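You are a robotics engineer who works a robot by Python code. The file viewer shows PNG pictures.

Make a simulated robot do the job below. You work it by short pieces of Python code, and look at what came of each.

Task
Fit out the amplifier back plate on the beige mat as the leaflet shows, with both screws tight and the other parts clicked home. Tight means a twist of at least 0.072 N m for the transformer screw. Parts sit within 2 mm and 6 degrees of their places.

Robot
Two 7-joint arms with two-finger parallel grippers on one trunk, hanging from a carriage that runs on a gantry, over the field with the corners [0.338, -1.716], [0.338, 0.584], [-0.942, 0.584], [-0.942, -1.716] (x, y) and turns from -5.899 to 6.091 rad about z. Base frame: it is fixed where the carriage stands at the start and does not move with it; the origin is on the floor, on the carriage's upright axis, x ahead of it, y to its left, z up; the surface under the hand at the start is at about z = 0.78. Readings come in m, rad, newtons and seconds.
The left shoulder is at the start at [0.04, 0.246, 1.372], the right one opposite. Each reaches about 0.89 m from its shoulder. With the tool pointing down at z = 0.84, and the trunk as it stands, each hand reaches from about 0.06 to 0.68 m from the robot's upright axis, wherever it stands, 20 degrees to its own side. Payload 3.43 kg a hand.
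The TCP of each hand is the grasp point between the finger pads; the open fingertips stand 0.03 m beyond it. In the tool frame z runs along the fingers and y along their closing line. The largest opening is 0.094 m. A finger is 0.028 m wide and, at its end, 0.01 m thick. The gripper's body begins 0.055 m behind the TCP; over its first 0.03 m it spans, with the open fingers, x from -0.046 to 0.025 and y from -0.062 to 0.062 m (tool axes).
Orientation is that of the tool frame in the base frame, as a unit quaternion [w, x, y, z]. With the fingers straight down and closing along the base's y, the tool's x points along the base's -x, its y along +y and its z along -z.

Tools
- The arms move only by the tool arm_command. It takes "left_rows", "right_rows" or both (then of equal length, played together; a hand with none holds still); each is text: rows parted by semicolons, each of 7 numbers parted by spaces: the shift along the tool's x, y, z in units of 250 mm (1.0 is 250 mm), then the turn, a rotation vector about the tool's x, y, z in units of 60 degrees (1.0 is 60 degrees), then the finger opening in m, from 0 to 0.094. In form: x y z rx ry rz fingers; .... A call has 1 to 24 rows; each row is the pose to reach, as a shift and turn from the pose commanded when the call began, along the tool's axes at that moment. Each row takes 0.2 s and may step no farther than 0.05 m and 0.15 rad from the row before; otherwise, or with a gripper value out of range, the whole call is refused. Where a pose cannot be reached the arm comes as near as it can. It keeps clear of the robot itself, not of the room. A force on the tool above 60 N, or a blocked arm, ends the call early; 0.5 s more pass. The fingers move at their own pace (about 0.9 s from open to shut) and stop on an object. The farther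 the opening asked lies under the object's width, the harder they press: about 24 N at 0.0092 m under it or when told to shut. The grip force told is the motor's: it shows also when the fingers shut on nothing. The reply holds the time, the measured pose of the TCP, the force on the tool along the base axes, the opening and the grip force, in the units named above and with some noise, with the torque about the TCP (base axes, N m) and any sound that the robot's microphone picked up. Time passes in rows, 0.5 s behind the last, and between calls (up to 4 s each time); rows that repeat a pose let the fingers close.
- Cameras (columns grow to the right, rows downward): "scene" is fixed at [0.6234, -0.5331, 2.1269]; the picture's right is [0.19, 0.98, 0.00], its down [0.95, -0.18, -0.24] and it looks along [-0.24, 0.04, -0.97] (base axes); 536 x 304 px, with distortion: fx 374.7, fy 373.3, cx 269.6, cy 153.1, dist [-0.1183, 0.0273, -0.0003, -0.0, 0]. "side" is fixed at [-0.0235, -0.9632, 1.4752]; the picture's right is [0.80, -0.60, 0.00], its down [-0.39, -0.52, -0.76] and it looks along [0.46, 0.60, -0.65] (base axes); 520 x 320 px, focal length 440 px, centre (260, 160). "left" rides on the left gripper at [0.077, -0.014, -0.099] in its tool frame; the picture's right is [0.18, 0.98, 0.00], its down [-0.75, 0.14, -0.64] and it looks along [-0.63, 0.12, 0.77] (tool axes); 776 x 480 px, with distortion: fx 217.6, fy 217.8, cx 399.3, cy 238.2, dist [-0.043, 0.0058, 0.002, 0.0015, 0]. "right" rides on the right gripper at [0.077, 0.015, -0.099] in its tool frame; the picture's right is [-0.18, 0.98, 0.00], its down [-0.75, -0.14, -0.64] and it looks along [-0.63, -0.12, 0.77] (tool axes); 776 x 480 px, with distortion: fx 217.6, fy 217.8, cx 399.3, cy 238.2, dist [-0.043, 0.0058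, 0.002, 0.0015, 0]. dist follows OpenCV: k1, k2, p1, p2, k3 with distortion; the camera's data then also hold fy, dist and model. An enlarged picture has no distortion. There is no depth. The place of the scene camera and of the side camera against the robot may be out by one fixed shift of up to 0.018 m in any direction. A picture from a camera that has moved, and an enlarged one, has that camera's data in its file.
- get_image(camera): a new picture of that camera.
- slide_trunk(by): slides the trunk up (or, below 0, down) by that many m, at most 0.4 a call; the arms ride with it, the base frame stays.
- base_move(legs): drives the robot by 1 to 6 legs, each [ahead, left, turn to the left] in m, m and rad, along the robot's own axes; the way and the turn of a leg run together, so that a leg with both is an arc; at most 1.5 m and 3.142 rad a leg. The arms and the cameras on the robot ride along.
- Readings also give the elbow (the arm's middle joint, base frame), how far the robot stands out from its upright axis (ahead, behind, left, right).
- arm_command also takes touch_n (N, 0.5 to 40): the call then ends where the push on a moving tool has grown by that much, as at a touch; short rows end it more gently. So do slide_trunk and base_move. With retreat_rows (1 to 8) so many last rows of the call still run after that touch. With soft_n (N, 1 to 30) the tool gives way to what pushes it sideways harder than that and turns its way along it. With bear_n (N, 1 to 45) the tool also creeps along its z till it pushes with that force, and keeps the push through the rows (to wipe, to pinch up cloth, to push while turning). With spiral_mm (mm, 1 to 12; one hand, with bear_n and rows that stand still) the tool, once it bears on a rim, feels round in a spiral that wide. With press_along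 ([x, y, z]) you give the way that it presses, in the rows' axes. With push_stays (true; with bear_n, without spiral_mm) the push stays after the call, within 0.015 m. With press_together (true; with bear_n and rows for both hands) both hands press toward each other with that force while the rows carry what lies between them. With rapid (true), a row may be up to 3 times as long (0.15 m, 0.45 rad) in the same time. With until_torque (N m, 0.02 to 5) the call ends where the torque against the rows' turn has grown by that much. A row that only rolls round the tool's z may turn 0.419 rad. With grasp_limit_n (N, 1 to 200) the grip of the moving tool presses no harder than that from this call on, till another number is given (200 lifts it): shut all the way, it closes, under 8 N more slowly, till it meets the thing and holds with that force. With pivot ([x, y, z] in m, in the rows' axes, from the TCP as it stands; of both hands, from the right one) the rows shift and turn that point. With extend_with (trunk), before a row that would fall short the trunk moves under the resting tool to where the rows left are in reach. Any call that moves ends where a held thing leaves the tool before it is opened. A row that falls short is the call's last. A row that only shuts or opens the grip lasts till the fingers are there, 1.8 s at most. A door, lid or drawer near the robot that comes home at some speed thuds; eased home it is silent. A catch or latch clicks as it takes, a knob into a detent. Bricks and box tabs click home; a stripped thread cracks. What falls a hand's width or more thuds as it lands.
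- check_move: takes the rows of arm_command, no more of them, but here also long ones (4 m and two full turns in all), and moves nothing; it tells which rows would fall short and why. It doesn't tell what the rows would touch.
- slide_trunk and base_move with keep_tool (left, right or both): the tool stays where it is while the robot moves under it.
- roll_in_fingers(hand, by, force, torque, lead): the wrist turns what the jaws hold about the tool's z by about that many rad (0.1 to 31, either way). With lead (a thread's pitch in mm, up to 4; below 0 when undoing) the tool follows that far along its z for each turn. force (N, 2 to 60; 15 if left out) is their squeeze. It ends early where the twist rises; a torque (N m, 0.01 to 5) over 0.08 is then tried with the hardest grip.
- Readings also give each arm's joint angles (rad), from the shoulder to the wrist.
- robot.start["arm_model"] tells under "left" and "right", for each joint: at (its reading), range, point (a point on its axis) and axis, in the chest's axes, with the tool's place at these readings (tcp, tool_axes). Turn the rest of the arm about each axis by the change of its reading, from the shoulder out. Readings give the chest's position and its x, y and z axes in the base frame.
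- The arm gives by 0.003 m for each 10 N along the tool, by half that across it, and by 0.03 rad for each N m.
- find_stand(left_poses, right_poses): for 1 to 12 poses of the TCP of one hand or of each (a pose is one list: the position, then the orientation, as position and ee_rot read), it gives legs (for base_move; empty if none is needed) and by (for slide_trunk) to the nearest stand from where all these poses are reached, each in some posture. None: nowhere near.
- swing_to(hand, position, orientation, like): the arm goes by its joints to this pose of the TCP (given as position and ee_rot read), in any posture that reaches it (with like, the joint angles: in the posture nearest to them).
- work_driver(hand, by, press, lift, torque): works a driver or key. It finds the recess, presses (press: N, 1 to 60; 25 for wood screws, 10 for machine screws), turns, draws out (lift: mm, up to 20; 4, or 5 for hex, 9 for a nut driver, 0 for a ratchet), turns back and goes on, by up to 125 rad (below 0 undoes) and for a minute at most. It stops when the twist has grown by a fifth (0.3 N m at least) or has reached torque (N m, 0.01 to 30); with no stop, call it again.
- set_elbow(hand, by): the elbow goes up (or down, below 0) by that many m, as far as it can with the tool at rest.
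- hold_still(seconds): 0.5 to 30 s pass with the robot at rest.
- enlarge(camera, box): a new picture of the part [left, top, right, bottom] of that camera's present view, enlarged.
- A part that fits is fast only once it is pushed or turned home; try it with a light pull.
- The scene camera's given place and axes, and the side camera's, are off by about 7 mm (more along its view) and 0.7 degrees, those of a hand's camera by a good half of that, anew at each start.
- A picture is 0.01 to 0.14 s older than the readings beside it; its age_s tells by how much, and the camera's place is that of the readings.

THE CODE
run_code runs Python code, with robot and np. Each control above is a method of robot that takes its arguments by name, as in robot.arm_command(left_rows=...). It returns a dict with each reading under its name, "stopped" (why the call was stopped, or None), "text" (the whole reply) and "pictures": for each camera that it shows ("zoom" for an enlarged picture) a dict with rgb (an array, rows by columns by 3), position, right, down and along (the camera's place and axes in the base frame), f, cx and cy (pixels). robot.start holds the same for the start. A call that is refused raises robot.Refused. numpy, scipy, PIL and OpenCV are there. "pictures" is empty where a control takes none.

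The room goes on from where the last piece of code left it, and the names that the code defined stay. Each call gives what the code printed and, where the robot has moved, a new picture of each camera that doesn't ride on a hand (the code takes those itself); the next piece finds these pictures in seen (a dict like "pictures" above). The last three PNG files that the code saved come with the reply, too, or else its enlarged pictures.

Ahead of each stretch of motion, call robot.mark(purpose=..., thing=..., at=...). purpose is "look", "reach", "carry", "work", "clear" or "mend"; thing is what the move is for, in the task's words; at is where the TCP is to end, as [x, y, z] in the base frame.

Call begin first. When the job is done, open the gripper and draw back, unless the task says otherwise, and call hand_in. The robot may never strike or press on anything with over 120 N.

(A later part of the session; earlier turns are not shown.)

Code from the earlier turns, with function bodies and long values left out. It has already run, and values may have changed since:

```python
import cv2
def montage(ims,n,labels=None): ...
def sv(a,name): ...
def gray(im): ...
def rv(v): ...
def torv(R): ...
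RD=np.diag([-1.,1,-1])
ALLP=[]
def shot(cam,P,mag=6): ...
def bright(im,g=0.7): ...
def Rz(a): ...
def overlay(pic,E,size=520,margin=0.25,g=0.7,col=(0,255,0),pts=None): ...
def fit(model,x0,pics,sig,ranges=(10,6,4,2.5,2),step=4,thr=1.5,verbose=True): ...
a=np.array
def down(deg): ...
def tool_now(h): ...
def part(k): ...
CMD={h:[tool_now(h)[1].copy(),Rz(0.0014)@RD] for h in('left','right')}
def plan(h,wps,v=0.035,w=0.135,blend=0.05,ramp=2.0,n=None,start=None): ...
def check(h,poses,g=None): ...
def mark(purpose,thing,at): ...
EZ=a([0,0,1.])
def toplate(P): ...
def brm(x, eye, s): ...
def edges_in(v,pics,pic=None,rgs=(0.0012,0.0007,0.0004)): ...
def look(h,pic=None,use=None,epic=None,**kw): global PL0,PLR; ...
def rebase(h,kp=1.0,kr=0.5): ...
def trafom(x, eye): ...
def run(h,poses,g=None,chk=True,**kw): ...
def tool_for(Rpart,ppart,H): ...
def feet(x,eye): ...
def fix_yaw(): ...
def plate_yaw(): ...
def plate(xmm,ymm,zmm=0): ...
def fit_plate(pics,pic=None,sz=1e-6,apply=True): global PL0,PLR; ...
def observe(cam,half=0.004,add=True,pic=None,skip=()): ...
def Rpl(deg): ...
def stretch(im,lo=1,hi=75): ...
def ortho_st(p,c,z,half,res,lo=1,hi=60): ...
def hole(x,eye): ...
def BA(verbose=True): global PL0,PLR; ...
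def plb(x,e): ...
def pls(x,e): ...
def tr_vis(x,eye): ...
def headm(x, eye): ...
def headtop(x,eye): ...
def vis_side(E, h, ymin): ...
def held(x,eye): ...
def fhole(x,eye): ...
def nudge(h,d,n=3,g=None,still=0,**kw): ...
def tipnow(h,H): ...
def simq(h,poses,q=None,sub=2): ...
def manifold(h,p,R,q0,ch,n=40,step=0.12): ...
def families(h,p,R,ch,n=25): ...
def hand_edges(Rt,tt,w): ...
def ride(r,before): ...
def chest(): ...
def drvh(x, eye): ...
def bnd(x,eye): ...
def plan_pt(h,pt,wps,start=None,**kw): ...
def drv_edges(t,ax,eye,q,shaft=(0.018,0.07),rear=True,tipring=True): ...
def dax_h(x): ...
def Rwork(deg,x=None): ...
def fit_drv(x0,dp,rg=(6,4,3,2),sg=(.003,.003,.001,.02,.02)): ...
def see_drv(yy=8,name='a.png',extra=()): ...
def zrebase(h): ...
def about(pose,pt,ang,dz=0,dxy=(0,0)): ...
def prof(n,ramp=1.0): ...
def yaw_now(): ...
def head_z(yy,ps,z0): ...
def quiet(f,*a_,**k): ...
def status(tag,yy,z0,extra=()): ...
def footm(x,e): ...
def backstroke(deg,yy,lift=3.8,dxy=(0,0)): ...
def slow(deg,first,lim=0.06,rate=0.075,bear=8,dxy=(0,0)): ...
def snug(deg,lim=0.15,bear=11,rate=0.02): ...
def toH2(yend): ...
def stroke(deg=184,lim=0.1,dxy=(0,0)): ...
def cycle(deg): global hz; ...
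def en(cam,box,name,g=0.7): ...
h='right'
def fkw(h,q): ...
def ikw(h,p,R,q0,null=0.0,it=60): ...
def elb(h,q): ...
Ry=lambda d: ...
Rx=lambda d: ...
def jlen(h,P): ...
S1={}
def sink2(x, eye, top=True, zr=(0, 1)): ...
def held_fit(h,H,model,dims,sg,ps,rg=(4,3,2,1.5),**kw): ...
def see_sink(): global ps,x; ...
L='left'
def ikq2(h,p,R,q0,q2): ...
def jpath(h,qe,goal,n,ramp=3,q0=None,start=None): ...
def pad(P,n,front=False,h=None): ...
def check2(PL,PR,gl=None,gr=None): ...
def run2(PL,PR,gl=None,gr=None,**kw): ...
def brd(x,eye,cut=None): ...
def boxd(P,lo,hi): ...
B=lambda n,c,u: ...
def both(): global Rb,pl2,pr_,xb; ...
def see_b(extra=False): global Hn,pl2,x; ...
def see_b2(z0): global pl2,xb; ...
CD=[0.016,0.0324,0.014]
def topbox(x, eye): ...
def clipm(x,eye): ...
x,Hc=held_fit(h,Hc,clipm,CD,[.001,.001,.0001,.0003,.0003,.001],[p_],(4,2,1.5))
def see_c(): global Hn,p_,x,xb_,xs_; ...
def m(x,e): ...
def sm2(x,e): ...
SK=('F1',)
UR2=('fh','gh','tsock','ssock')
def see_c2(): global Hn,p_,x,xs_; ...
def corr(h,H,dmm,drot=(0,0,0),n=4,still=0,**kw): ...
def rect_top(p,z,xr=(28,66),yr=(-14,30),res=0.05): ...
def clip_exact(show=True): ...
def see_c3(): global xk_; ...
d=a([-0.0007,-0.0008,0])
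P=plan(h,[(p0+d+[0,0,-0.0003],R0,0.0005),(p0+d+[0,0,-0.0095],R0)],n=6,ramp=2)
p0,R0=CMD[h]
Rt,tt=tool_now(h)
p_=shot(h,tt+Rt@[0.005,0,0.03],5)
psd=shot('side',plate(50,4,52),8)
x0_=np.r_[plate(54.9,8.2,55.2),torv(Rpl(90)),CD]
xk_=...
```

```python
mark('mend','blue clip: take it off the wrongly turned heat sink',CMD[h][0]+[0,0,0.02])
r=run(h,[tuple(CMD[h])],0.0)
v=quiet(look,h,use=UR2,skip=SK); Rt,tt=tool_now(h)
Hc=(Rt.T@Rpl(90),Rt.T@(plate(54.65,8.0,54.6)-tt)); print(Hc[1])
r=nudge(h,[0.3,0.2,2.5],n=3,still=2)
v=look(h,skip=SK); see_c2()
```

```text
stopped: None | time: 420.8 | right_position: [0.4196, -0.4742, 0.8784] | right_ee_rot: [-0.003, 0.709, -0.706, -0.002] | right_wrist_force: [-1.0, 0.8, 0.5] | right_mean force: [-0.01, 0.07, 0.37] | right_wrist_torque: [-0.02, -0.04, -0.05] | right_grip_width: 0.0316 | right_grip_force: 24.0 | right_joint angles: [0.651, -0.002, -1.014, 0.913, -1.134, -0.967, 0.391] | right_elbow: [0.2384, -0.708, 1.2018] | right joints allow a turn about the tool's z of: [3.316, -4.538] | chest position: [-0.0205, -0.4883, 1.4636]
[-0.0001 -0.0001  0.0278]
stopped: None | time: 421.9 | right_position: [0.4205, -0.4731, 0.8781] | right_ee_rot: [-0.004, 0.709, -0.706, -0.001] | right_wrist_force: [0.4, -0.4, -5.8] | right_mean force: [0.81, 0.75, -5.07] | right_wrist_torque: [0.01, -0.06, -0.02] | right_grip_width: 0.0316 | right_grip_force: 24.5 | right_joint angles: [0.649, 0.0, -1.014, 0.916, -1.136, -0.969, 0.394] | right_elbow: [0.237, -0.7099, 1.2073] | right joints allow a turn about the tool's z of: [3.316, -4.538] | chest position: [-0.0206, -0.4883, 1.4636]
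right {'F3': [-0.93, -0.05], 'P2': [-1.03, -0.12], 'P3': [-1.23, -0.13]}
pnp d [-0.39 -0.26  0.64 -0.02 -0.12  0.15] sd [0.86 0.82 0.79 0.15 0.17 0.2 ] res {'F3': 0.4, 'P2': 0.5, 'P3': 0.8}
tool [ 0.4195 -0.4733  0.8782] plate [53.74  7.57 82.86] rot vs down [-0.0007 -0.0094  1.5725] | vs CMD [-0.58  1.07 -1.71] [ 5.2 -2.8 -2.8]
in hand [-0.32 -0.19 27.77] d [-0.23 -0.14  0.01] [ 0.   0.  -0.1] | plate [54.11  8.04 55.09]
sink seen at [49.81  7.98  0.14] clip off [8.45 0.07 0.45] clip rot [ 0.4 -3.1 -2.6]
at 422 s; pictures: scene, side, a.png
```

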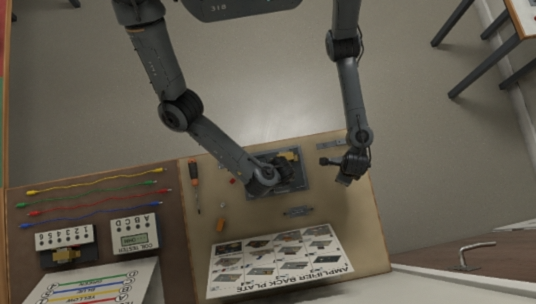

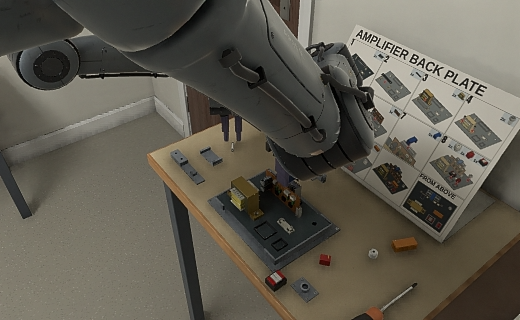

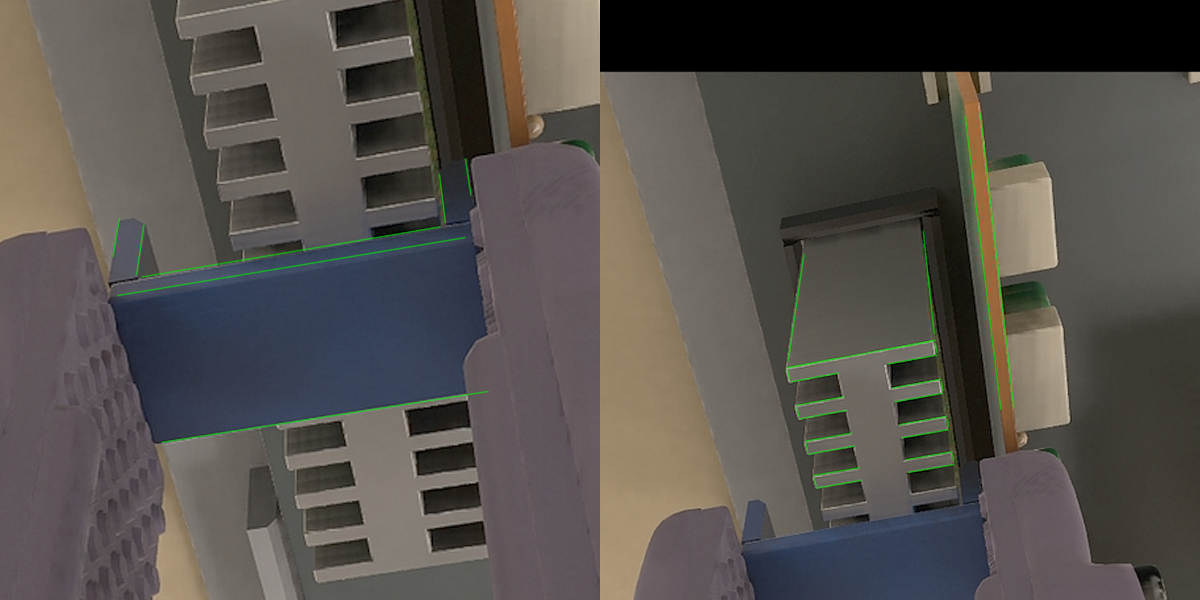

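```python
def find_ref(tgt):
    return [p for p in ALLP if p.cam=='side' and np.linalg.norm(p.proj(tgt[None])[0]-a(p.rgb.shape[1::-1])/2)<3]
TG=plate(40,-20,45); REF=find_ref(TG)[0]
def lift(save_=None):
    p=shot('side',TG,6); out={}
    for nm,P_ in(('pcb corner',plate(34,-42,48)),('white',plate(28,-28,44)),('sink end',plate(50,-20,52)),('post',plate(34,-45,24))):
        u0=np.round(REF.proj(P_[None])[0]).astype(int); d=p.proj(P_[None])[0]-REF.proj(P_[None])[0]
        T=gray(REF.rgb)[u0[1]-16:u0[1]+17,u0[0]-16:u0[0]+17].astype(np.float32); S=gray(p.rgb)[max(0,u0[1]-46):u0[1]+27,u0[0]-28:u0[0]+29].astype(np.float32)
        c=cv2.matchTemplate(S,T,cv2.TM_CCOEFF_NORMED); i,j=np.unravel_index(c.argmax(),c.shape)
        sub=lambda m,z,p_: 0.5*(m-p_)/(m-2*z+p_)
        if 0<i<c.shape[0]-1 and 0<j<c.shape[1]-1:
            dv=i+sub(c[i-1,j],c[i,j],c[i+1,j])+max(0,u0[1]-46)+16-u0[1]-d[1]; du=j+sub(c[i,j-1],c[i,j],c[i,j+1])-12-d[0]
            k=(p.proj((P_+[0,0,0.001])[None])-p.proj(P_[None]))[0][1]; out[nm]=(round(float(du/2.9),2),round(float(dv/k),2),round(float(c.max()),2))
    print('right, up (mm):',out)
    if save_: sv(montage([bright(REF.rgb,0.7),bright(p.rgb,0.7)],2),save_)
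lift('a.png')
```

```text
right, up (mm): {'pcb corner': (-0.02, 0.17, 0.89), 'white': (-0.06, 0.1, 0.98), 'sink end': (-0.2, 0.02, 0.78), 'post': (-0.03, 0.17, 0.96)}
at 422 s; pictures: a.png
```

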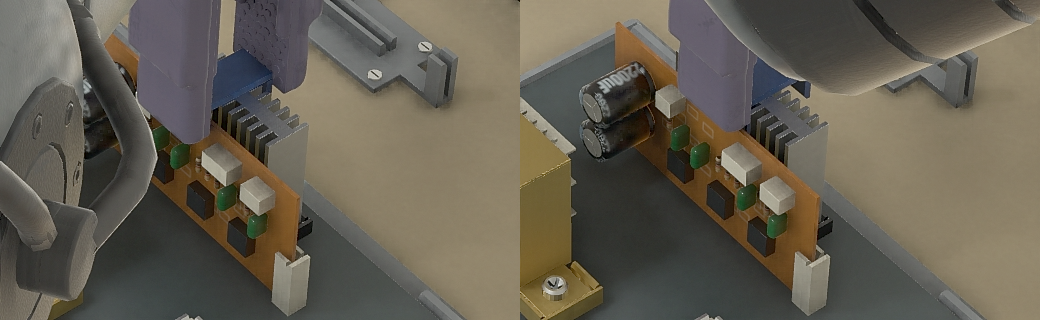

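```python
r=nudge(h,[0.2,0.1,1.5],n=2,still=2); lift('b.png')
v=quiet(look,h,use=UR2,skip=SK); see_c2()
```

```text
stopped: None | time: 422.8 | right_position: [0.4194, -0.4724, 0.8797] | right_ee_rot: [-0.003, 0.709, -0.706, 0.002] | right_wrist_force: [0.3, -0.9, -5.9] | right_mean force: [0.38, -0.52, -6.43] | right_wrist_torque: [-0.06, -0.13, -0.06] | right_grip_width: 0.0316 | right_grip_force: 23.5 | right_joint angles: [0.649, 0.0, -1.014, 0.922, -1.138, -0.974, 0.398] | right_elbow: [0.237, -0.7099, 1.2073] | right joints allow a turn about the tool's z of: [3.316, -4.538] | chest position: [-0.0207, -0.4884, 1.4636]
right, up (mm): {'pcb corner': (-0.04, 1.71, 0.88), 'white': (-0.31, 1.18, 0.96), 'sink end': (-0.34, 1.41, 0.87), 'post': (-0.08, 1.46, 0.97)}
in hand [-0.29 -0.21 27.77] d [-0.21 -0.16  0.01] [ 0.   0.  -0.3] | plate [53.93  8.27 55.92]
sink seen at [49.58  8.54  0.16] clip off [ 8.5  -0.27  1.27] clip rot [-0.7 -6.5 -1.3]
at 423 s; pictures: scene, side, b.png, a.png
```

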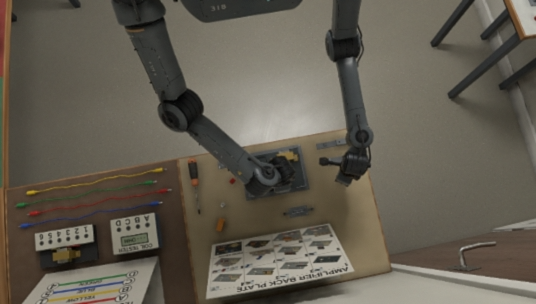

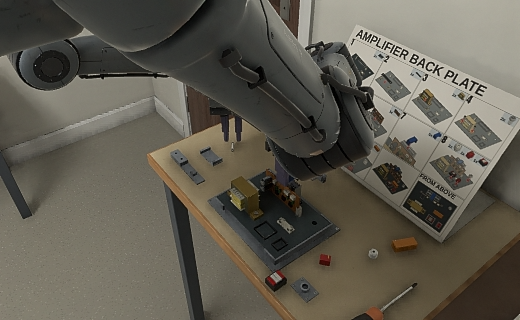

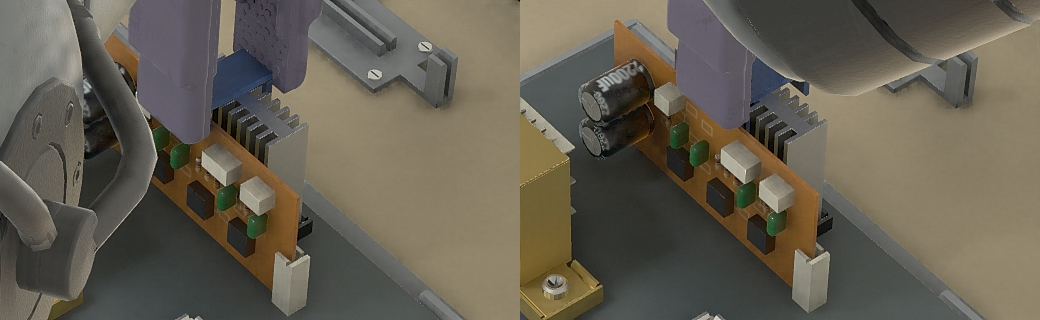

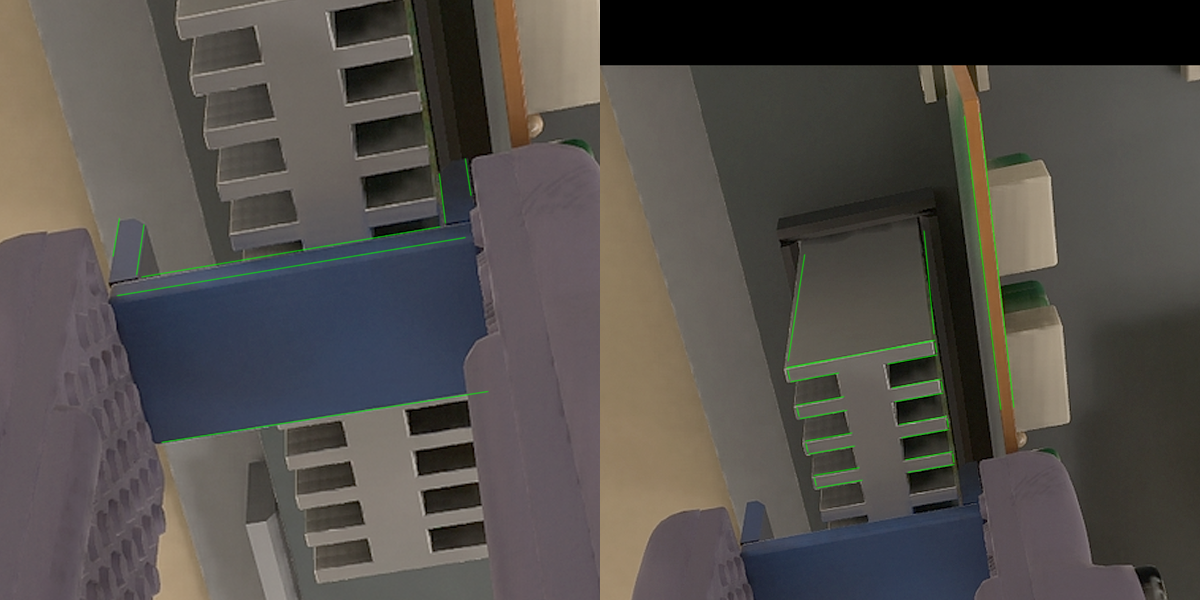

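```python
r=nudge(h,[-0.4,-0.3,-3.8],n=3); lift()
v=look(h,use=UR2,skip=SK)
def ortho_pl(p,z,xr,yr,res=0.15):
    im,xs,ys=rect_top(p,z,xr,yr,res); im=bright(im,0.6).copy()
    for y in range(int(np.ceil(yr[0]/10))*10,int(yr[1]),10):
        i=int((yr[1]-y)/res); cv2.putText(im,str(y),(2,i+4),0,0.4,(255,255,0))
        for x_ in range(int(np.ceil(xr[0]/10))*10,int(xr[1]),10): cv2.circle(im,(int((x_-xr[0])/res),i),1,(0,255,255),-1)
    for x_ in range(int(np.ceil(xr[0]/10))*10,int(xr[1]),10): cv2.putText(im,str(x_),(int((x_-xr[0])/res)-8,12),0,0.4,(255,255,0))
    return im
pA_=shot(h,plate(62,75,0),4); 
sv(montage([ortho_pl(p,0,(20,95),(30,120)) for p in(pA_,S1['pcb','scene'],S1['pcb','side'])],3),'a.png')
sv(cv2.resize(bright(pA_.rgb,0.6),None,fx=1.4,fy=1.4),'b.png')
cands=[p for p in ALLP if p.cam in('left','right') and (lambda u:(u[:,0].min()>5)and(u[:,0].max()<770)and(u[:,1].min()>5)and(u[:,1].max()<475))(p.proj(a([plate(68,65,0),plate(68,100,5),plate(40,65,0)]))) and (a(plate(68,80,0))-p.t)@p.R[:,2]>0]
print(len(cands),[np.round(toplate(p.t)) for p in cands][-30:])
```

```text
stopped: None | time: 423.6 | right_position: [0.4202, -0.4743, 0.8785] | right_ee_rot: [-0.005, 0.708, -0.706, 0.0] | right_wrist_force: [-0.1, 1.0, -0.1] | right_wrist_torque: [-0.04, 0.02, -0.02] | right_grip_width: 0.0316 | right_grip_force: 24.4 | right_joint angles: [0.651, -0.002, -1.014, 0.913, -1.133, -0.967, 0.391] | right_elbow: [0.2369, -0.7074, 1.2033] | right joints allow a turn about the tool's z of: [3.316, -4.538] | chest position: [-0.0205, -0.4883, 1.4637]
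right, up (mm): {'pcb corner': (-0.06, 0.32, 0.87), 'white': (0.02, 0.29, 0.97), 'sink end': (0.26, 0.44, 0.84), 'post': (0.08, 0.35, 0.96)}
right {'F3': [0.32, 0.52], 'P2': [0.28, 0.51], 'P3': [0.23, 0.48]}
pnp d [-0.88  0.58 -0.41 -0.23  0.38 -0.21] sd [0.71 0.64 0.27 0.07 0.07 0.06] res {'F3': 1.2, 'P2': 1.1, 'P3': 0.9}
tool [ 0.4199 -0.4731  0.8779] plate [54.2   7.78 82.57] rot vs down [ 0.0001 -0.0089  1.5737] | vs CMD [0.08 1.48 0.3 ] [ 5.3 -2.  -1.6]
36 [array([-21., -28., 125.]), array([-105.,   34.,  166.]), array([-107.,  169.,  129.]), array([-22., -76., 147.]), array([-21., -73., 141.]), array([-22., -76., 140.]), array([-22., -75., 133.]), array([-23., -75., 133.]), array([-22.,  19., 143.]), array([-30.,  23., 176.]), array([-30.,  23., 176.]), array([-29.,  23., 168.]), array([-29.,  23., 168.]), array([-29.,  23., 161.]), array([-29.,  23., 161.]), array([-29.,  23., 161.]), array([-29.,  23., 161.]), array([ 18.,  55., 195.]), array([-16., 244., 222.]), array([ 18.,  55., 195.]), array([-12., 224., 206.]), array([ 19.,  55., 195.]), array([-12., 224., 205.]), array([ 19.,  54., 195.]), array([-12., 224., 206.]), array([ 47., -18., 174.]), array([ 47., -19., 173.]), array([ 31., -71., 205.]), array([ 40., -72., 194.]), array([ 39., -73., 182.])]
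at 424 s; pictures: scene, side, a.png, b.png
```

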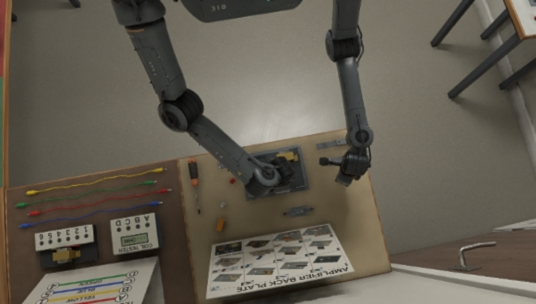

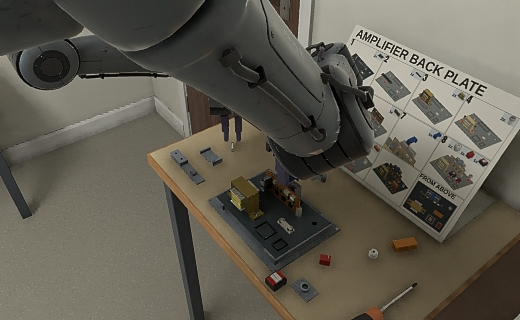

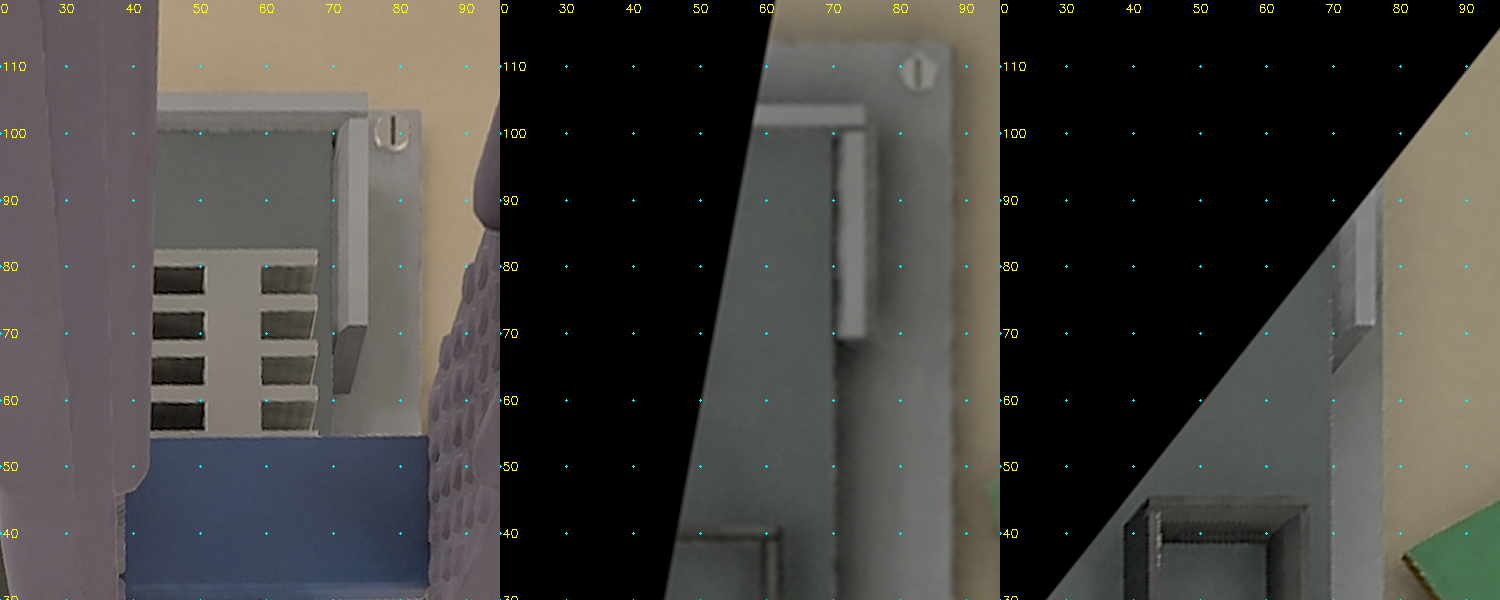

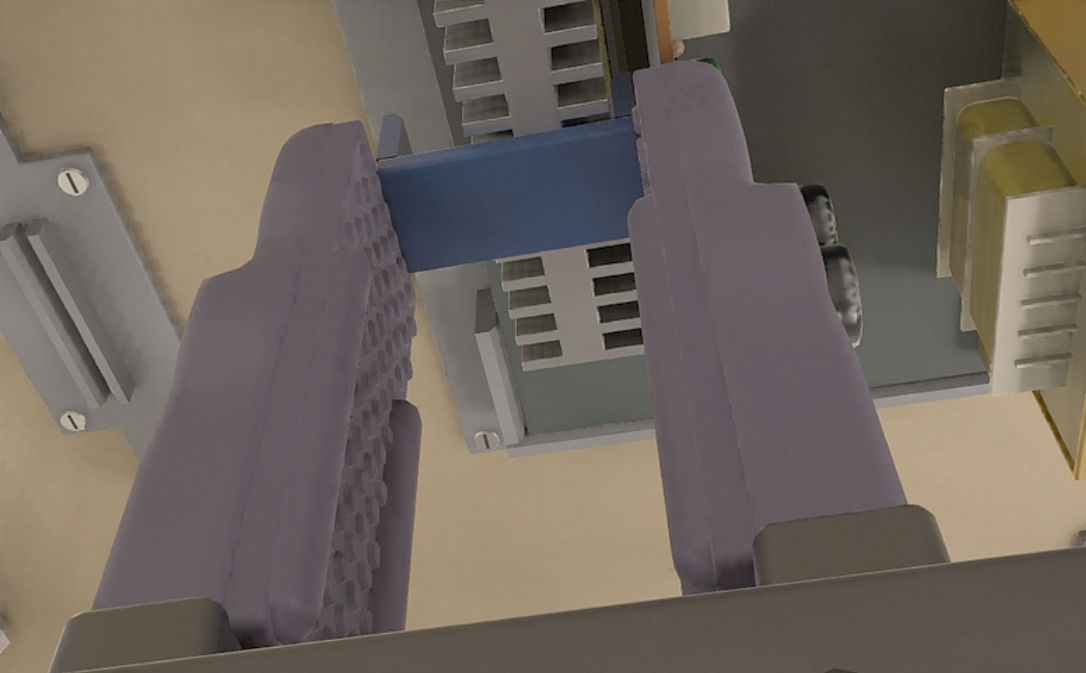

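```python
def hold_pose(th,yy,yaw=0,xx=54.5,dz=0):
    R=Rpl(yaw)@Rx(-th)@RD; tip=plate(xx,yy,7.5*np.sin(np.radians(th))+dz); return tip-R@[0,0,0.0303],R
for th,yy,yaw in[(35,60,0),(40,62,0),(45,62,0),(45,64,8),(50,62,8)]:
    ph,Rh=hold_pose(th,yy,yaw)
    qe=ikq2(L,ph,Rh,[0.3,0.15,-0.3,1.0,-0.85,-0.5,1.0],0.1)
    PLh=plan(L,[(ph+[0,0.03,0.04],Rh,0.02),(ph+[0,0,0.01],Rh)],n=8)+[(ph-[0,0,0.007],Rh)]
    t1=check(L,PLh,0.0)
    pc_=CMD[h]
    res=[]
    for psi in(0,180):
        ps_=plate(53,8,52-14+30.3); PRh=[tuple(pc_)]*9+[(pc_[0]+[0,0,0.03],pc_[1]),(pc_[0]+[0,-0.1,0.03],down(90+(psi-90)/2)),(ps_+[0,-0.1,0.03],down(psi*0.999)),(ps_+[0,0,0.03],down(psi*0.999)),(ps_,down(psi*0.999)),(ps_+[0,0,0.065],down(psi*0.999)),(ps_+[0,0,0.065],down(90)),(ps_+[0,0,0.065],down(179.8-psi*0.999)),(ps_,down(179.8-psi*0.999))]
        res.append(check2(pad(PLh,len(PRh)),PRh,0.0,[0.032]*10+[0.072]*8))
    print(th,yy,yaw,np.round(qe,2),t1,'|',res)
```

```text
35 60 0 [ 0.3   0.1  -0.17  0.85 -1.07 -0.68  1.04] every row is in reach | ['every row is in reach', 'every row is in reach']
40 62 0 [ 0.33  0.1  -0.1   0.75 -1.11 -0.62  0.96] every row is in reach | ['every row is in reach', 'every row is in reach']
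45 62 0 [ 0.38  0.1  -0.07  0.61 -1.15 -0.53  0.89] every row is in reach | ['every row is in reach', 'every row is in reach']
45 64 8 [ 0.26  0.1  -0.04  0.81 -1.09 -0.52  1.  ] every row is in reach | ['every row is in reach', 'every row is in reach']
50 62 8 [ 0.3   0.1   0.02  0.67 -1.13 -0.45  0.91] every row is in reach | ['every row is in reach', 'every row is in reach']
at 424 s; pictures: scene, side
```

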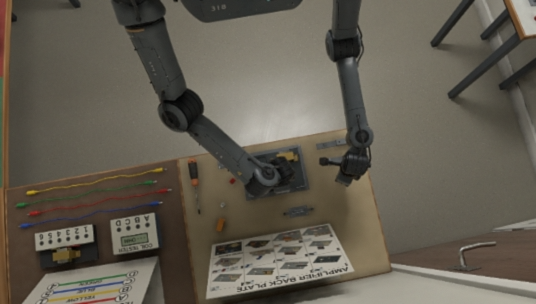

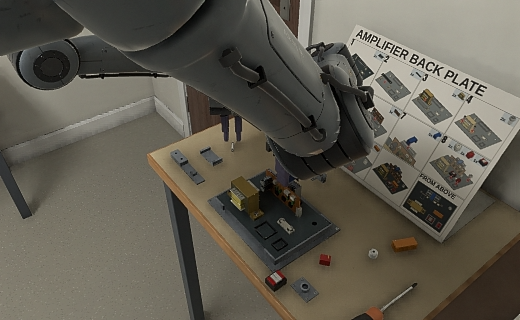

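```python
quiet(look,L); rebase(L,0.5,0.5)
ph,Rh=hold_pose(45,62,3,xx=54.8)
p0,R0=CMD[L]
P=plan(L,[((p0+ph)/2+[0,0.02,0.025],rv(torv(Rh@R0.T)*0.55)@R0,0.05),(ph+[0,0.022,0.016],Rh)],v=0.03,w=0.13,ramp=2.5); print(len(P),[np.round(toplate(p+R@[0,0,0.03])).tolist() for p,R in P])
mark('mend','back plate: hold it down with the left hand',ph)
r=run(L,P,0.0)
vL=look(L); print(tipnow(L,a([0,0,0.0303])))
sv(montage([bright(shot(L,plate(50,60,10),2.5).rgb,0.6),bright(shot(h,plate(55,75,10),3).rgb,0.6)],2),'a.png')
```

```text
rebase [ 1.37  0.23 -1.31] [-3.3 -0.7  4.5]
12 [[64.0, 231.0, 15.0], [64.0, 224.0, 17.0], [64.0, 211.0, 20.0], [64.0, 198.0, 24.0], [63.0, 185.0, 27.0], [62.0, 171.0, 29.0], [61.0, 155.0, 30.0], [60.0, 137.0, 29.0], [58.0, 117.0, 26.0], [56.0, 99.0, 24.0], [55.0, 88.0, 22.0], [55.0, 84.0, 22.0]]
stopped: None | time: 426.4 | left_position: [0.4187, -0.3741, 0.8397] | left_ee_rot: [0.011, -0.026, 0.924, -0.382] | left_wrist_force: [0.3, 0.2, 0.1] | left_wrist_torque: [0.0, 0.01, -0.02] | left_grip_width: 0.0 | left_grip_force: 19.1 | left_joint angles: [0.278, -0.068, 0.476, 0.805, -1.21, -0.99, 0.696] | left_elbow: [0.1394, -0.2531, 1.1444] | left joints allow a turn about the tool's z of: [5.76, -1.047] | chest position: [-0.0205, -0.4881, 1.4636]
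left {'F3': [0.2, -0.68], 'P3': [0.66, -0.94]}
pnp d [ 0.41  0.4  -0.3   0.05  0.58 -0.68] sd [0.9  0.89 0.67 0.2  0.12 0.26] res {'F3': 0.4, 'P3': 0.5}
tool [ 0.4187 -0.3735  0.8387] plate [ 53.04 107.37  43.33] rot vs down [-0.7855 -0.0229  0.0534] | vs CMD [-0.65  1.97  0.6 ] [-0.3 -0.7  3.7]
[54.2572 85.9725 21.9147]
at 426 s; pictures: scene, side, a.png
```

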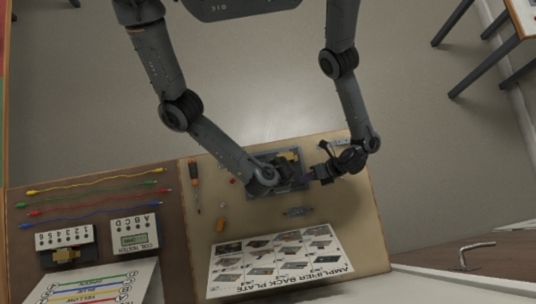

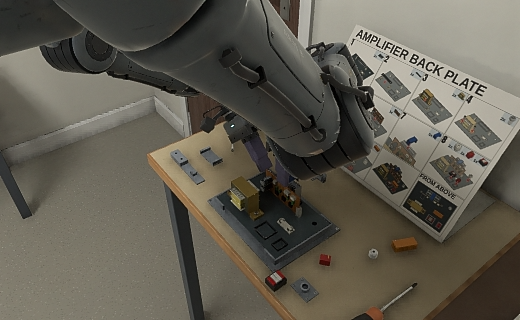

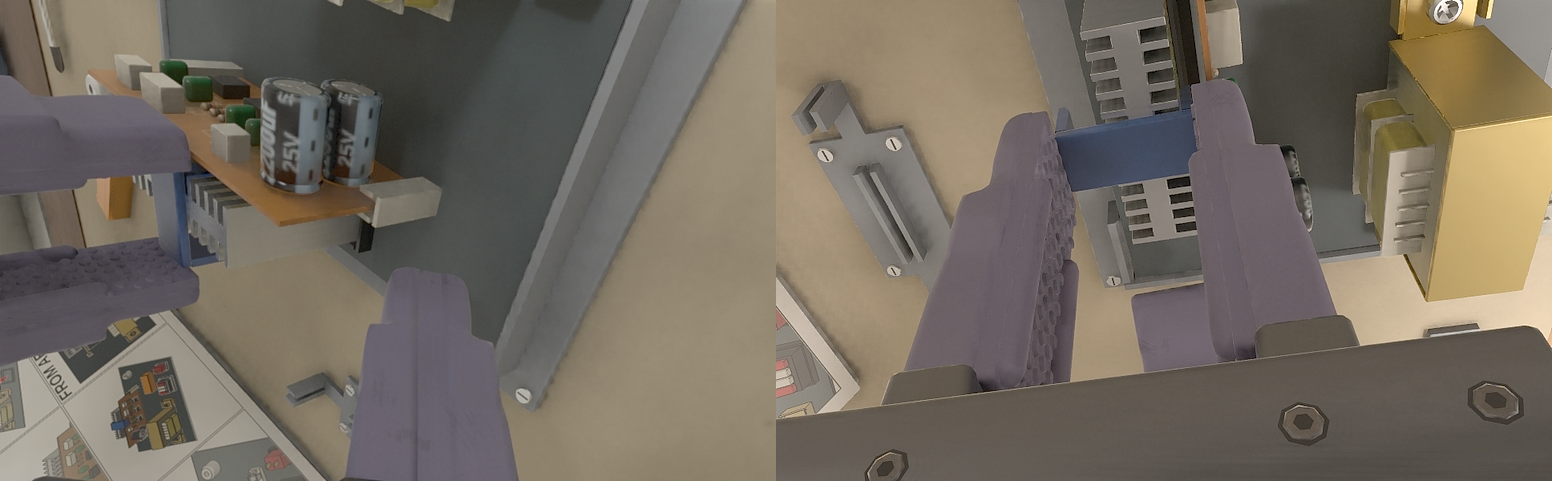

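```python
rebase(L,0.6,0.5)
r=run(L,plan(L,[(ph+[0,0,0.003],Rh,0.003),(ph-[0,0,0.003],Rh)],n=7,ramp=1.5),touch_n=4)
vL=look(L); print(tipnow(L,a([0,0,0.0303])))
assert r['stopped'] and tipnow(L,a([0,0,0.0303]))[2]<9
CMD[L][0][2]=tool_now(L)[1][2]
r=run(L,[tuple(CMD[L])]*5,bear_n=25,press_along=[float(q) for q in np.round(Rh.T@-EZ,4)],push_stays=True); print(r['text'][-300:])
vL=look(L); print(tipnow(L,a([0,0,0.0303]))); lift()
sv(montage([bright(shot(L,plate(50,60,10),2.5).rgb,0.6),bright(shot(h,plate(55,75,10),3).rgb,0.6)],2),'a.png')
```

```text
rebase [-0.65  1.97  0.6 ] [-0.3 -0.7  3.7]
stopped: stopped in row 7 (left hand): the force on the tool changed by as much as was asked; the commanded pose now lies on the row's line, as far along as the tool got | time: 428.5 | left_position: [0.4181, -0.3977, 0.8237] | left_ee_rot: [0.009, -0.022, 0.924, -0.383] | left_wrist_force: [-1.2, 1.2, 1.8] | left_wrist_torque: [0.02, 0.03, -0.01] | left_grip_width: 0.0 | left_grip_force: 18.4 | left_joint angles: [0.291, -0.08, 0.421, 0.735, -1.096, -0.942, 0.613] | left_elbow: [0.146, -0.2559, 1.1486] | left joints allow a turn about the tool's z of: [5.76, -0.873] | chest position: [-0.0204, -0.4881, 1.4635] | stopped in row 7 (left hand): the force on the tool changed by as much as was asked; the commanded pose now lies on the row's line, as far along as the tool got
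left {'F3': [0.68, 0.99]}
pnp d [-0.08  0.04 -0.03 -0.21 -0.52 -0.09] sd [0.9  0.9  0.9  0.31 0.1  0.34] res {'F3': 0.1}
tool [ 0.4184 -0.3978  0.8234] plate [52.73 83.07 28.12] rot vs down [-0.7858 -0.0175  0.0461] | vs CMD [-0.95 -0.33  4.39] [-0.6  1.4 -4.9]
[53.7118 61.6562  6.7102]
stopped: None | time: 429.7 | left_position: [0.4183, -0.3978, 0.8207] | left_ee_rot: [0.008, -0.02, 0.922, -0.388] | left_wrist_force: [-7.3, 2.1, 26.1] | left_mean force: [-6.86, 2.22, 20.21] | left_still pressing with: 25 | left_wrist_torque: [-0.33, 0.19, -0.04] | left_grip_width: 0.0 | left_grip_force: 18.4 | left_joint angles: [0.307, -0.07, 0.424, 0.691, -1.089, -0.925, 0.588] | left_elbow: [0.1459, -0.2565, 1.1462] | left joints allow a turn about the tool's z of: [5.76, -1.047] | chest position: [-0.0204, -0.488, 1.4637]
n about the tool's z of: [5.76, -1.047]
trunk travel left (down, up): [-0.697, 0.084]
robot x, y, heading: [-0.0222, -0.4896, -0.007]
stands out: [0.52, 0.094, 0.347, 0.315]
chest position: [-0.0204, -0.488, 1.4637]
chest axes: [[1.0, -0.0018, 0.0001], [0.0018, 1.0, 0.0006], [-0.0001, -0.0006, 1.0]]
left {'F3': [0.5, -0.03]}
pnp d [ 0.01  0.02  0.02 -0.06  0.14 -0.1 ] sd [0.9  0.9  0.9  0.31 0.1  0.33] res {'F3': 0.1}
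tool [ 0.4186 -0.3975  0.8206] plate [52.86 83.33 25.3 ] rot vs down [-0.7991 -0.017   0.0417] | vs CMD [-0.82 -0.07 -2.82] [-13.8  -0.1  -9.1]
[53.7884 61.6289  4.174 ]
right, up (mm): {'pcb corner': (0.03, 0.1, 0.86), 'white': (0.12, 0.13, 0.97), 'sink end': (0.03, 0.01, 0.88), 'post': (0.08, 0.1, 0.96)}
at 430 s; pictures: scene, side, a.png
```

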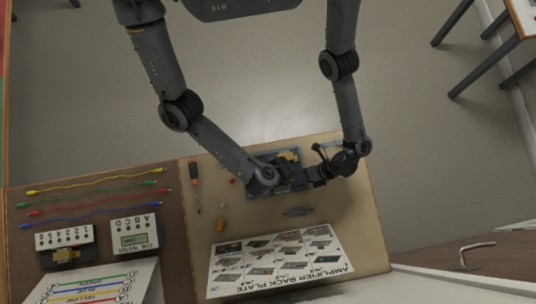

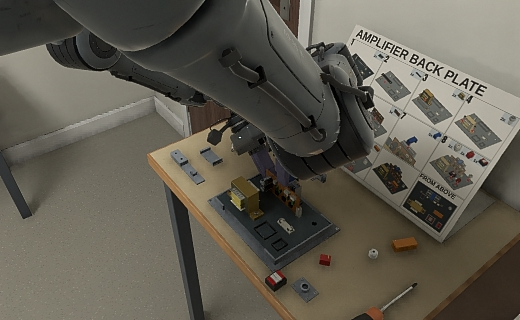

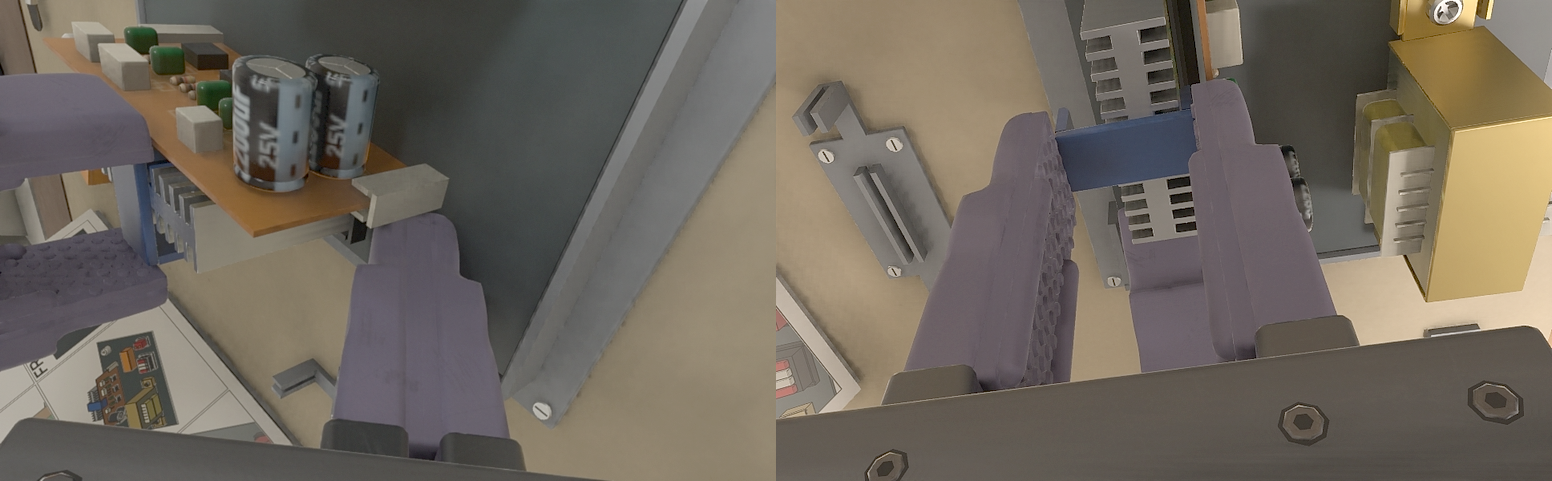

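```python
mark('mend','blue clip: pull it off',CMD[h][0]+[0,0,0.02])
def pull(d,n=4):
    r=quiet(nudge,h,d,n=n,still=2); print(r['time'],r['stopped'],r.get('heard'),'R',r['right_mean force'],r['right_wrist_torque'],r['right_grip_width'],'L',r['left_wrist_force'],r.get('left_still pressing with')); lift(); return r
r=pull([0.5,0.3,5.2])
v=quiet(look,h,use=UR2,skip=SK+('F3',)); see_c2()
sv(bright(shot(L,plate(50,20,40),4).rgb,0.6),'b.png')
```

```text
431.0 None pop R [0.22, 0.05, 0.09] [-0.01, -0.04, 0.01] 0.0316 L [-7.7, 2.2, 23.8] 25
right, up (mm): {'pcb corner': (0.1, 0.05, 0.91), 'white': (0.12, 0.13, 0.97), 'sink end': (0.04, 0.01, 0.89), 'post': (0.08, 0.1, 0.96)}
in hand [-0.29 -0.18 27.77] d [-0.2  -0.13  0.01] [ 0.   0.  -0.3] | plate [54.7   8.35 60.05]
sink seen at [50.54  7.92  0.13] clip off [8.32 0.42 5.41] clip rot [1.8 0.1 0.4]
at 431 s; pictures: scene, side, a.png, b.png
```

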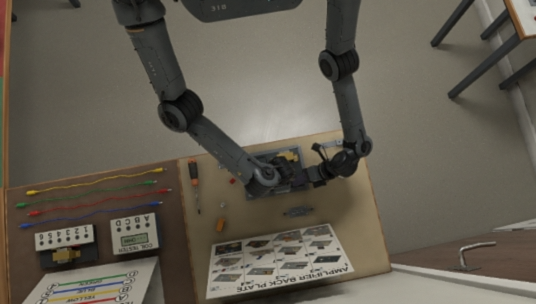

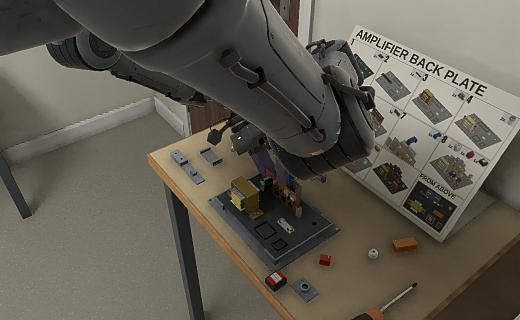

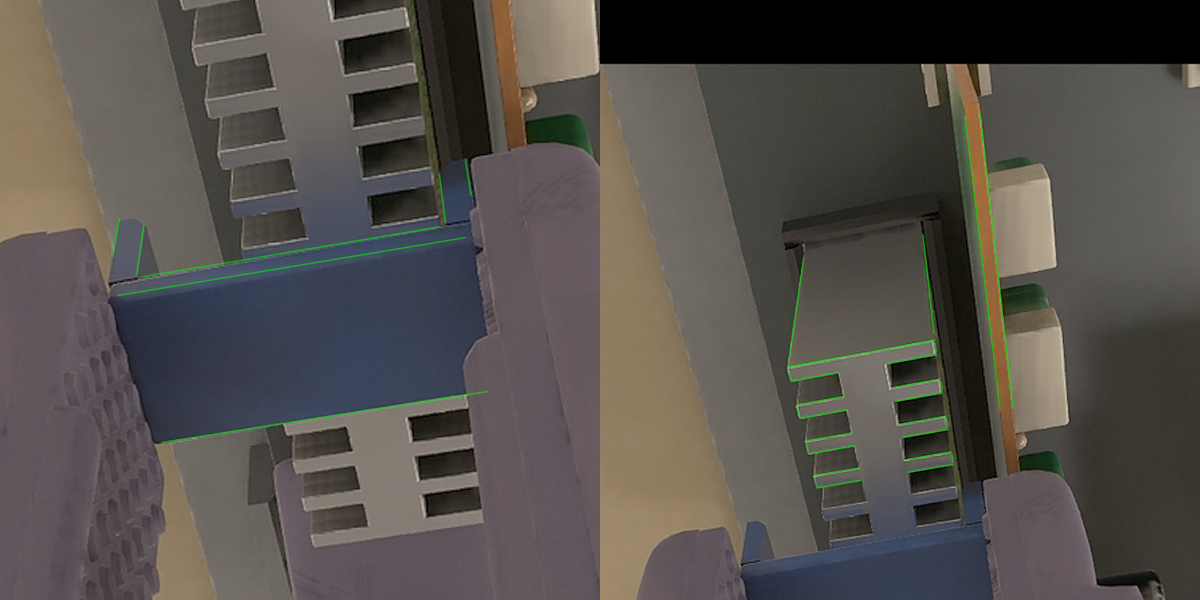

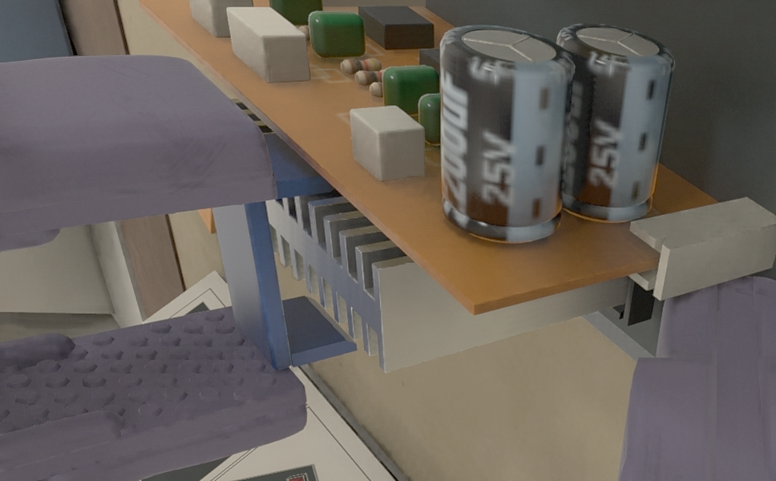

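```python
Hc=(Hc[0],a([-0.0002,-0.0001,0.0278]))
rebase(h,0.5,0.3)
p0,R0=CMD[h]
pset,Rset=tool_for(Rz(np.radians(90)),a([0.437,-0.628,0.7935]),Hc)
P=plan(h,[(p0+[0,0,0.024],R0,0.008),(a([pset[0]-0.004,pset[1]+0.045,p0[2]+0.02]),Rset,0.04),(pset+[0,0,0.035],Rset,0.02),(pset+[0,0,0.006],Rset)],v=0.028,ramp=2.5); print(len(P),[np.round(toplate(p+R@[0,0,0.042])).tolist() for p,R in P])
mark('mend','blue clip: set it aside',pset)
r=run(h,P); print(r['left_wrist_force'],r.get('left_still pressing with'))
v=look(h,skip=SK); print(tool_now(h)[1]+tool_now(h)[0]@Hc[1])
sv(bright(shot(h,pset-[0,0,0.03],2).rgb,0.7),'a.png')
```

```text
rebase [-0.18  1.26  0.34] [ 6.6  0.4 -0. ]
11 [[55.0, 7.0, 51.0], [55.0, 6.0, 66.0], [57.0, -17.0, 69.0], [60.0, -43.0, 68.0], [63.0, -68.0, 67.0], [66.0, -94.0, 62.0], [68.0, -116.0, 50.0], [70.0, -135.0, 32.0], [71.0, -147.0, 11.0], [71.0, -147.0, -5.0], [71.0, -147.0, -10.0]]
stopped: None | time: 433.7 | right_position: [0.4375, -0.6271, 0.8294] | right_ee_rot: [-0.003, 0.709, -0.705, -0.002] | right_wrist_force: [-0.2, 0.3, -1.0] | right_wrist_torque: [-0.03, -0.03, -0.03] | right_grip_width: 0.0316 | right_grip_force: 23.9 | right_joint angles: [0.588, 0.283, -0.986, 0.969, -1.018, -0.801, 0.143] | right_elbow: [0.2199, -0.8047, 1.1961] | right joints allow a turn about the tool's z of: [4.538, -4.189] | chest position: [-0.0205, -0.488, 1.4636]
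[-7.3, 1.3, 23.6] 25
right {'F4': [-0.49, 0.93], 'G1': [-0.93, 0.75], 'G2': [-0.94, 0.79], 'G3': [-0.87, 0.8]}
pnp d [-0.14 -0.18  0.03  0.2  -0.25 -1.1 ] sd [0.85 0.76 0.58 0.08 0.09 0.09] res {'F4': 0.3, 'G1': 0.7, 'G2': 0.5, 'G3': 0.2}
tool [ 0.4373 -0.627   0.8276] plate [  71.48 -146.15   32.25] rot vs down [ 0.0035 -0.01    1.5752] | vs CMD [0.51 1.35 0.27] [ 3.5 -0.9  0.6]
[ 0.4375 -0.6265  0.7998]
at 434 s; pictures: scene, side, a.png
```

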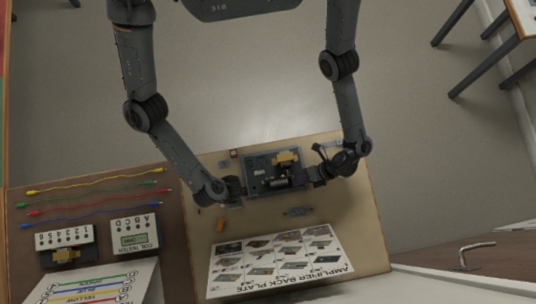

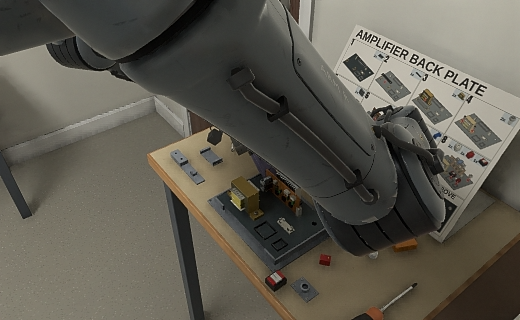

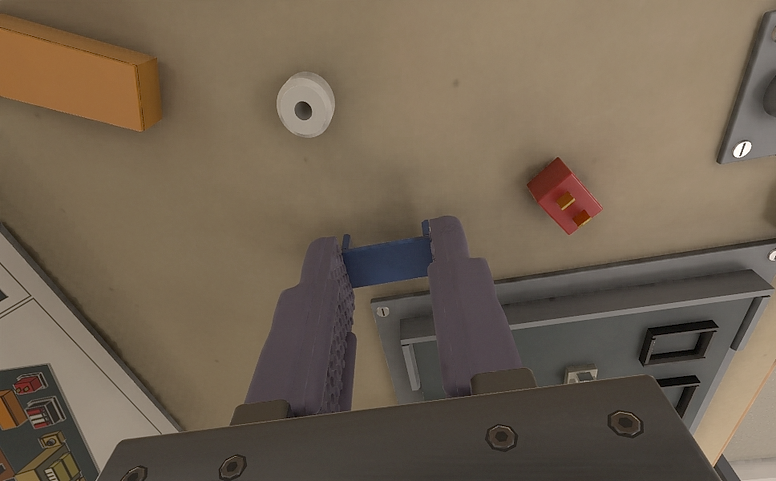

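```python
for k_ in ['cover','grom','sw']: S1[k_,'right3']=shot(h,part(k_)[:3],5)
r=nudge(h,[0,0,-6.3],n=3)
r=run(h,[tuple(CMD[h])],0.040)
quiet(look,h,skip=SK); S1['clip','set']=shot(h,a([0.4375,-0.6265,0.79]),6)
p0,R0=CMD[h]; Rg=Rpl(90)@RD; pg=plate(34,-40.5,52.3-4.6+30.3)
P=plan(h,[(p0+[0,0,0.075],R0,0.035),(pg+[0,0,0.022],Rg,0.015),(pg+[0,0,0.009],Rg)],v=0.028,ramp=2.5); print(len(P),[np.round(toplate(p+R@[0,0,0.03])).tolist() for p,R in P])
mark('mend','circuit board: undo it',pg)
r=run(h,P,[0.04]*3+[0.012]*(len(P)-3))
v=look(h,use=UR2,skip=SK); t=tipnow(h,a([0,0,0.0303])); print(t)
sv(montage([bright(S1['clip','set'].rgb,0.7),bright(shot(h,plate(34,-35,45),3).rgb,0.7)],2),'a.png')
```

```text
stopped: None | time: 434.7 | right_position: [0.4368, -0.6262, 0.8209] | right_ee_rot: [-0.003, 0.709, -0.705, -0.002] | right_wrist_force: [-0.1, 0.8, -0.2] | right_wrist_torque: [-0.03, 0.02, 0.0] | right_grip_width: 0.0316 | right_grip_force: 24.6 | right_joint angles: [0.59, 0.274, -0.997, 0.942, -0.991, -0.789, 0.122] | right_elbow: [0.2204, -0.8012, 1.1941] | right joints allow a turn about the tool's z of: [4.363, -4.189] | chest position: [-0.0205, -0.488, 1.4636]
stopped: None | time: 435.4 | right_position: [0.4367, -0.6258, 0.8208] | right_ee_rot: [-0.003, 0.709, -0.705, -0.002] | right_wrist_force: [-0.1, 0.5, 0.1] | right_mean force: [-0.15, 0.3, 0.19] | right_wrist_torque: [-0.02, 0.01, 0.0] | right_grip_width: 0.0404 | right_grip_force: 0.1 | right_joint angles: [0.588, 0.274, -0.997, 0.942, -0.991, -0.789, 0.122] | right_elbow: [0.2204, -0.8012, 1.1941] | right joints allow a turn about the tool's z of: [4.363, -4.189] | chest position: [-0.0205, -0.488, 1.4636]
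10 [[71.0, -147.0, 1.0], [71.0, -147.0, 15.0], [71.0, -147.0, 39.0], [68.0, -140.0, 61.0], [61.0, -119.0, 70.0], [53.0, -95.0, 70.0], [45.0, -72.0, 70.0], [37.0, -50.0, 70.0], [34.0, -40.0, 62.0], [34.0, -40.0, 57.0]]
stopped: None | time: 437.8 | right_position: [0.3995, -0.5207, 0.8838] | right_ee_rot: [0.004, -0.706, 0.708, 0.001] | right_wrist_force: [0.3, 0.0, -0.1] | right_wrist_torque: [0.0, 0.02, -0.02] | right_grip_width: 0.0124 | right_grip_force: 0.1 | right_joint angles: [0.574, 0.14, -0.965, 1.127, -1.248, -0.998, 0.482] | right_elbow: [0.217, -0.7551, 1.1853] | right joints allow a turn about the tool's z of: [4.538, -4.538] | chest position: [-0.0205, -0.4881, 1.4636]
right {'F4': [-0.73, -0.02], 'P1': [0.49, -0.21], 'P2': [0.52, -0.41], 'P3': [0.23, -0.5]}
pnp d [-3.2   0.12  4.82  0.74  0.47 -0.23] sd [0.86 0.67 0.26 0.07 0.08 0.07] res {'F4': 4.5, 'P1': 0.5, 'P2': 0.0, 'P3': 1.1}
tool [ 0.4007 -0.5201  0.8832] plate [ 34.91 -39.23  87.83] rot vs down [ 0.0004 -0.0068  1.5707] | vs CMD [0.91 1.27 0.83] [ 4.5 -4.1 -0.6]
[ 35.0347 -39.0915  57.5353]
at 438 s; pictures: scene, side, a.png
```

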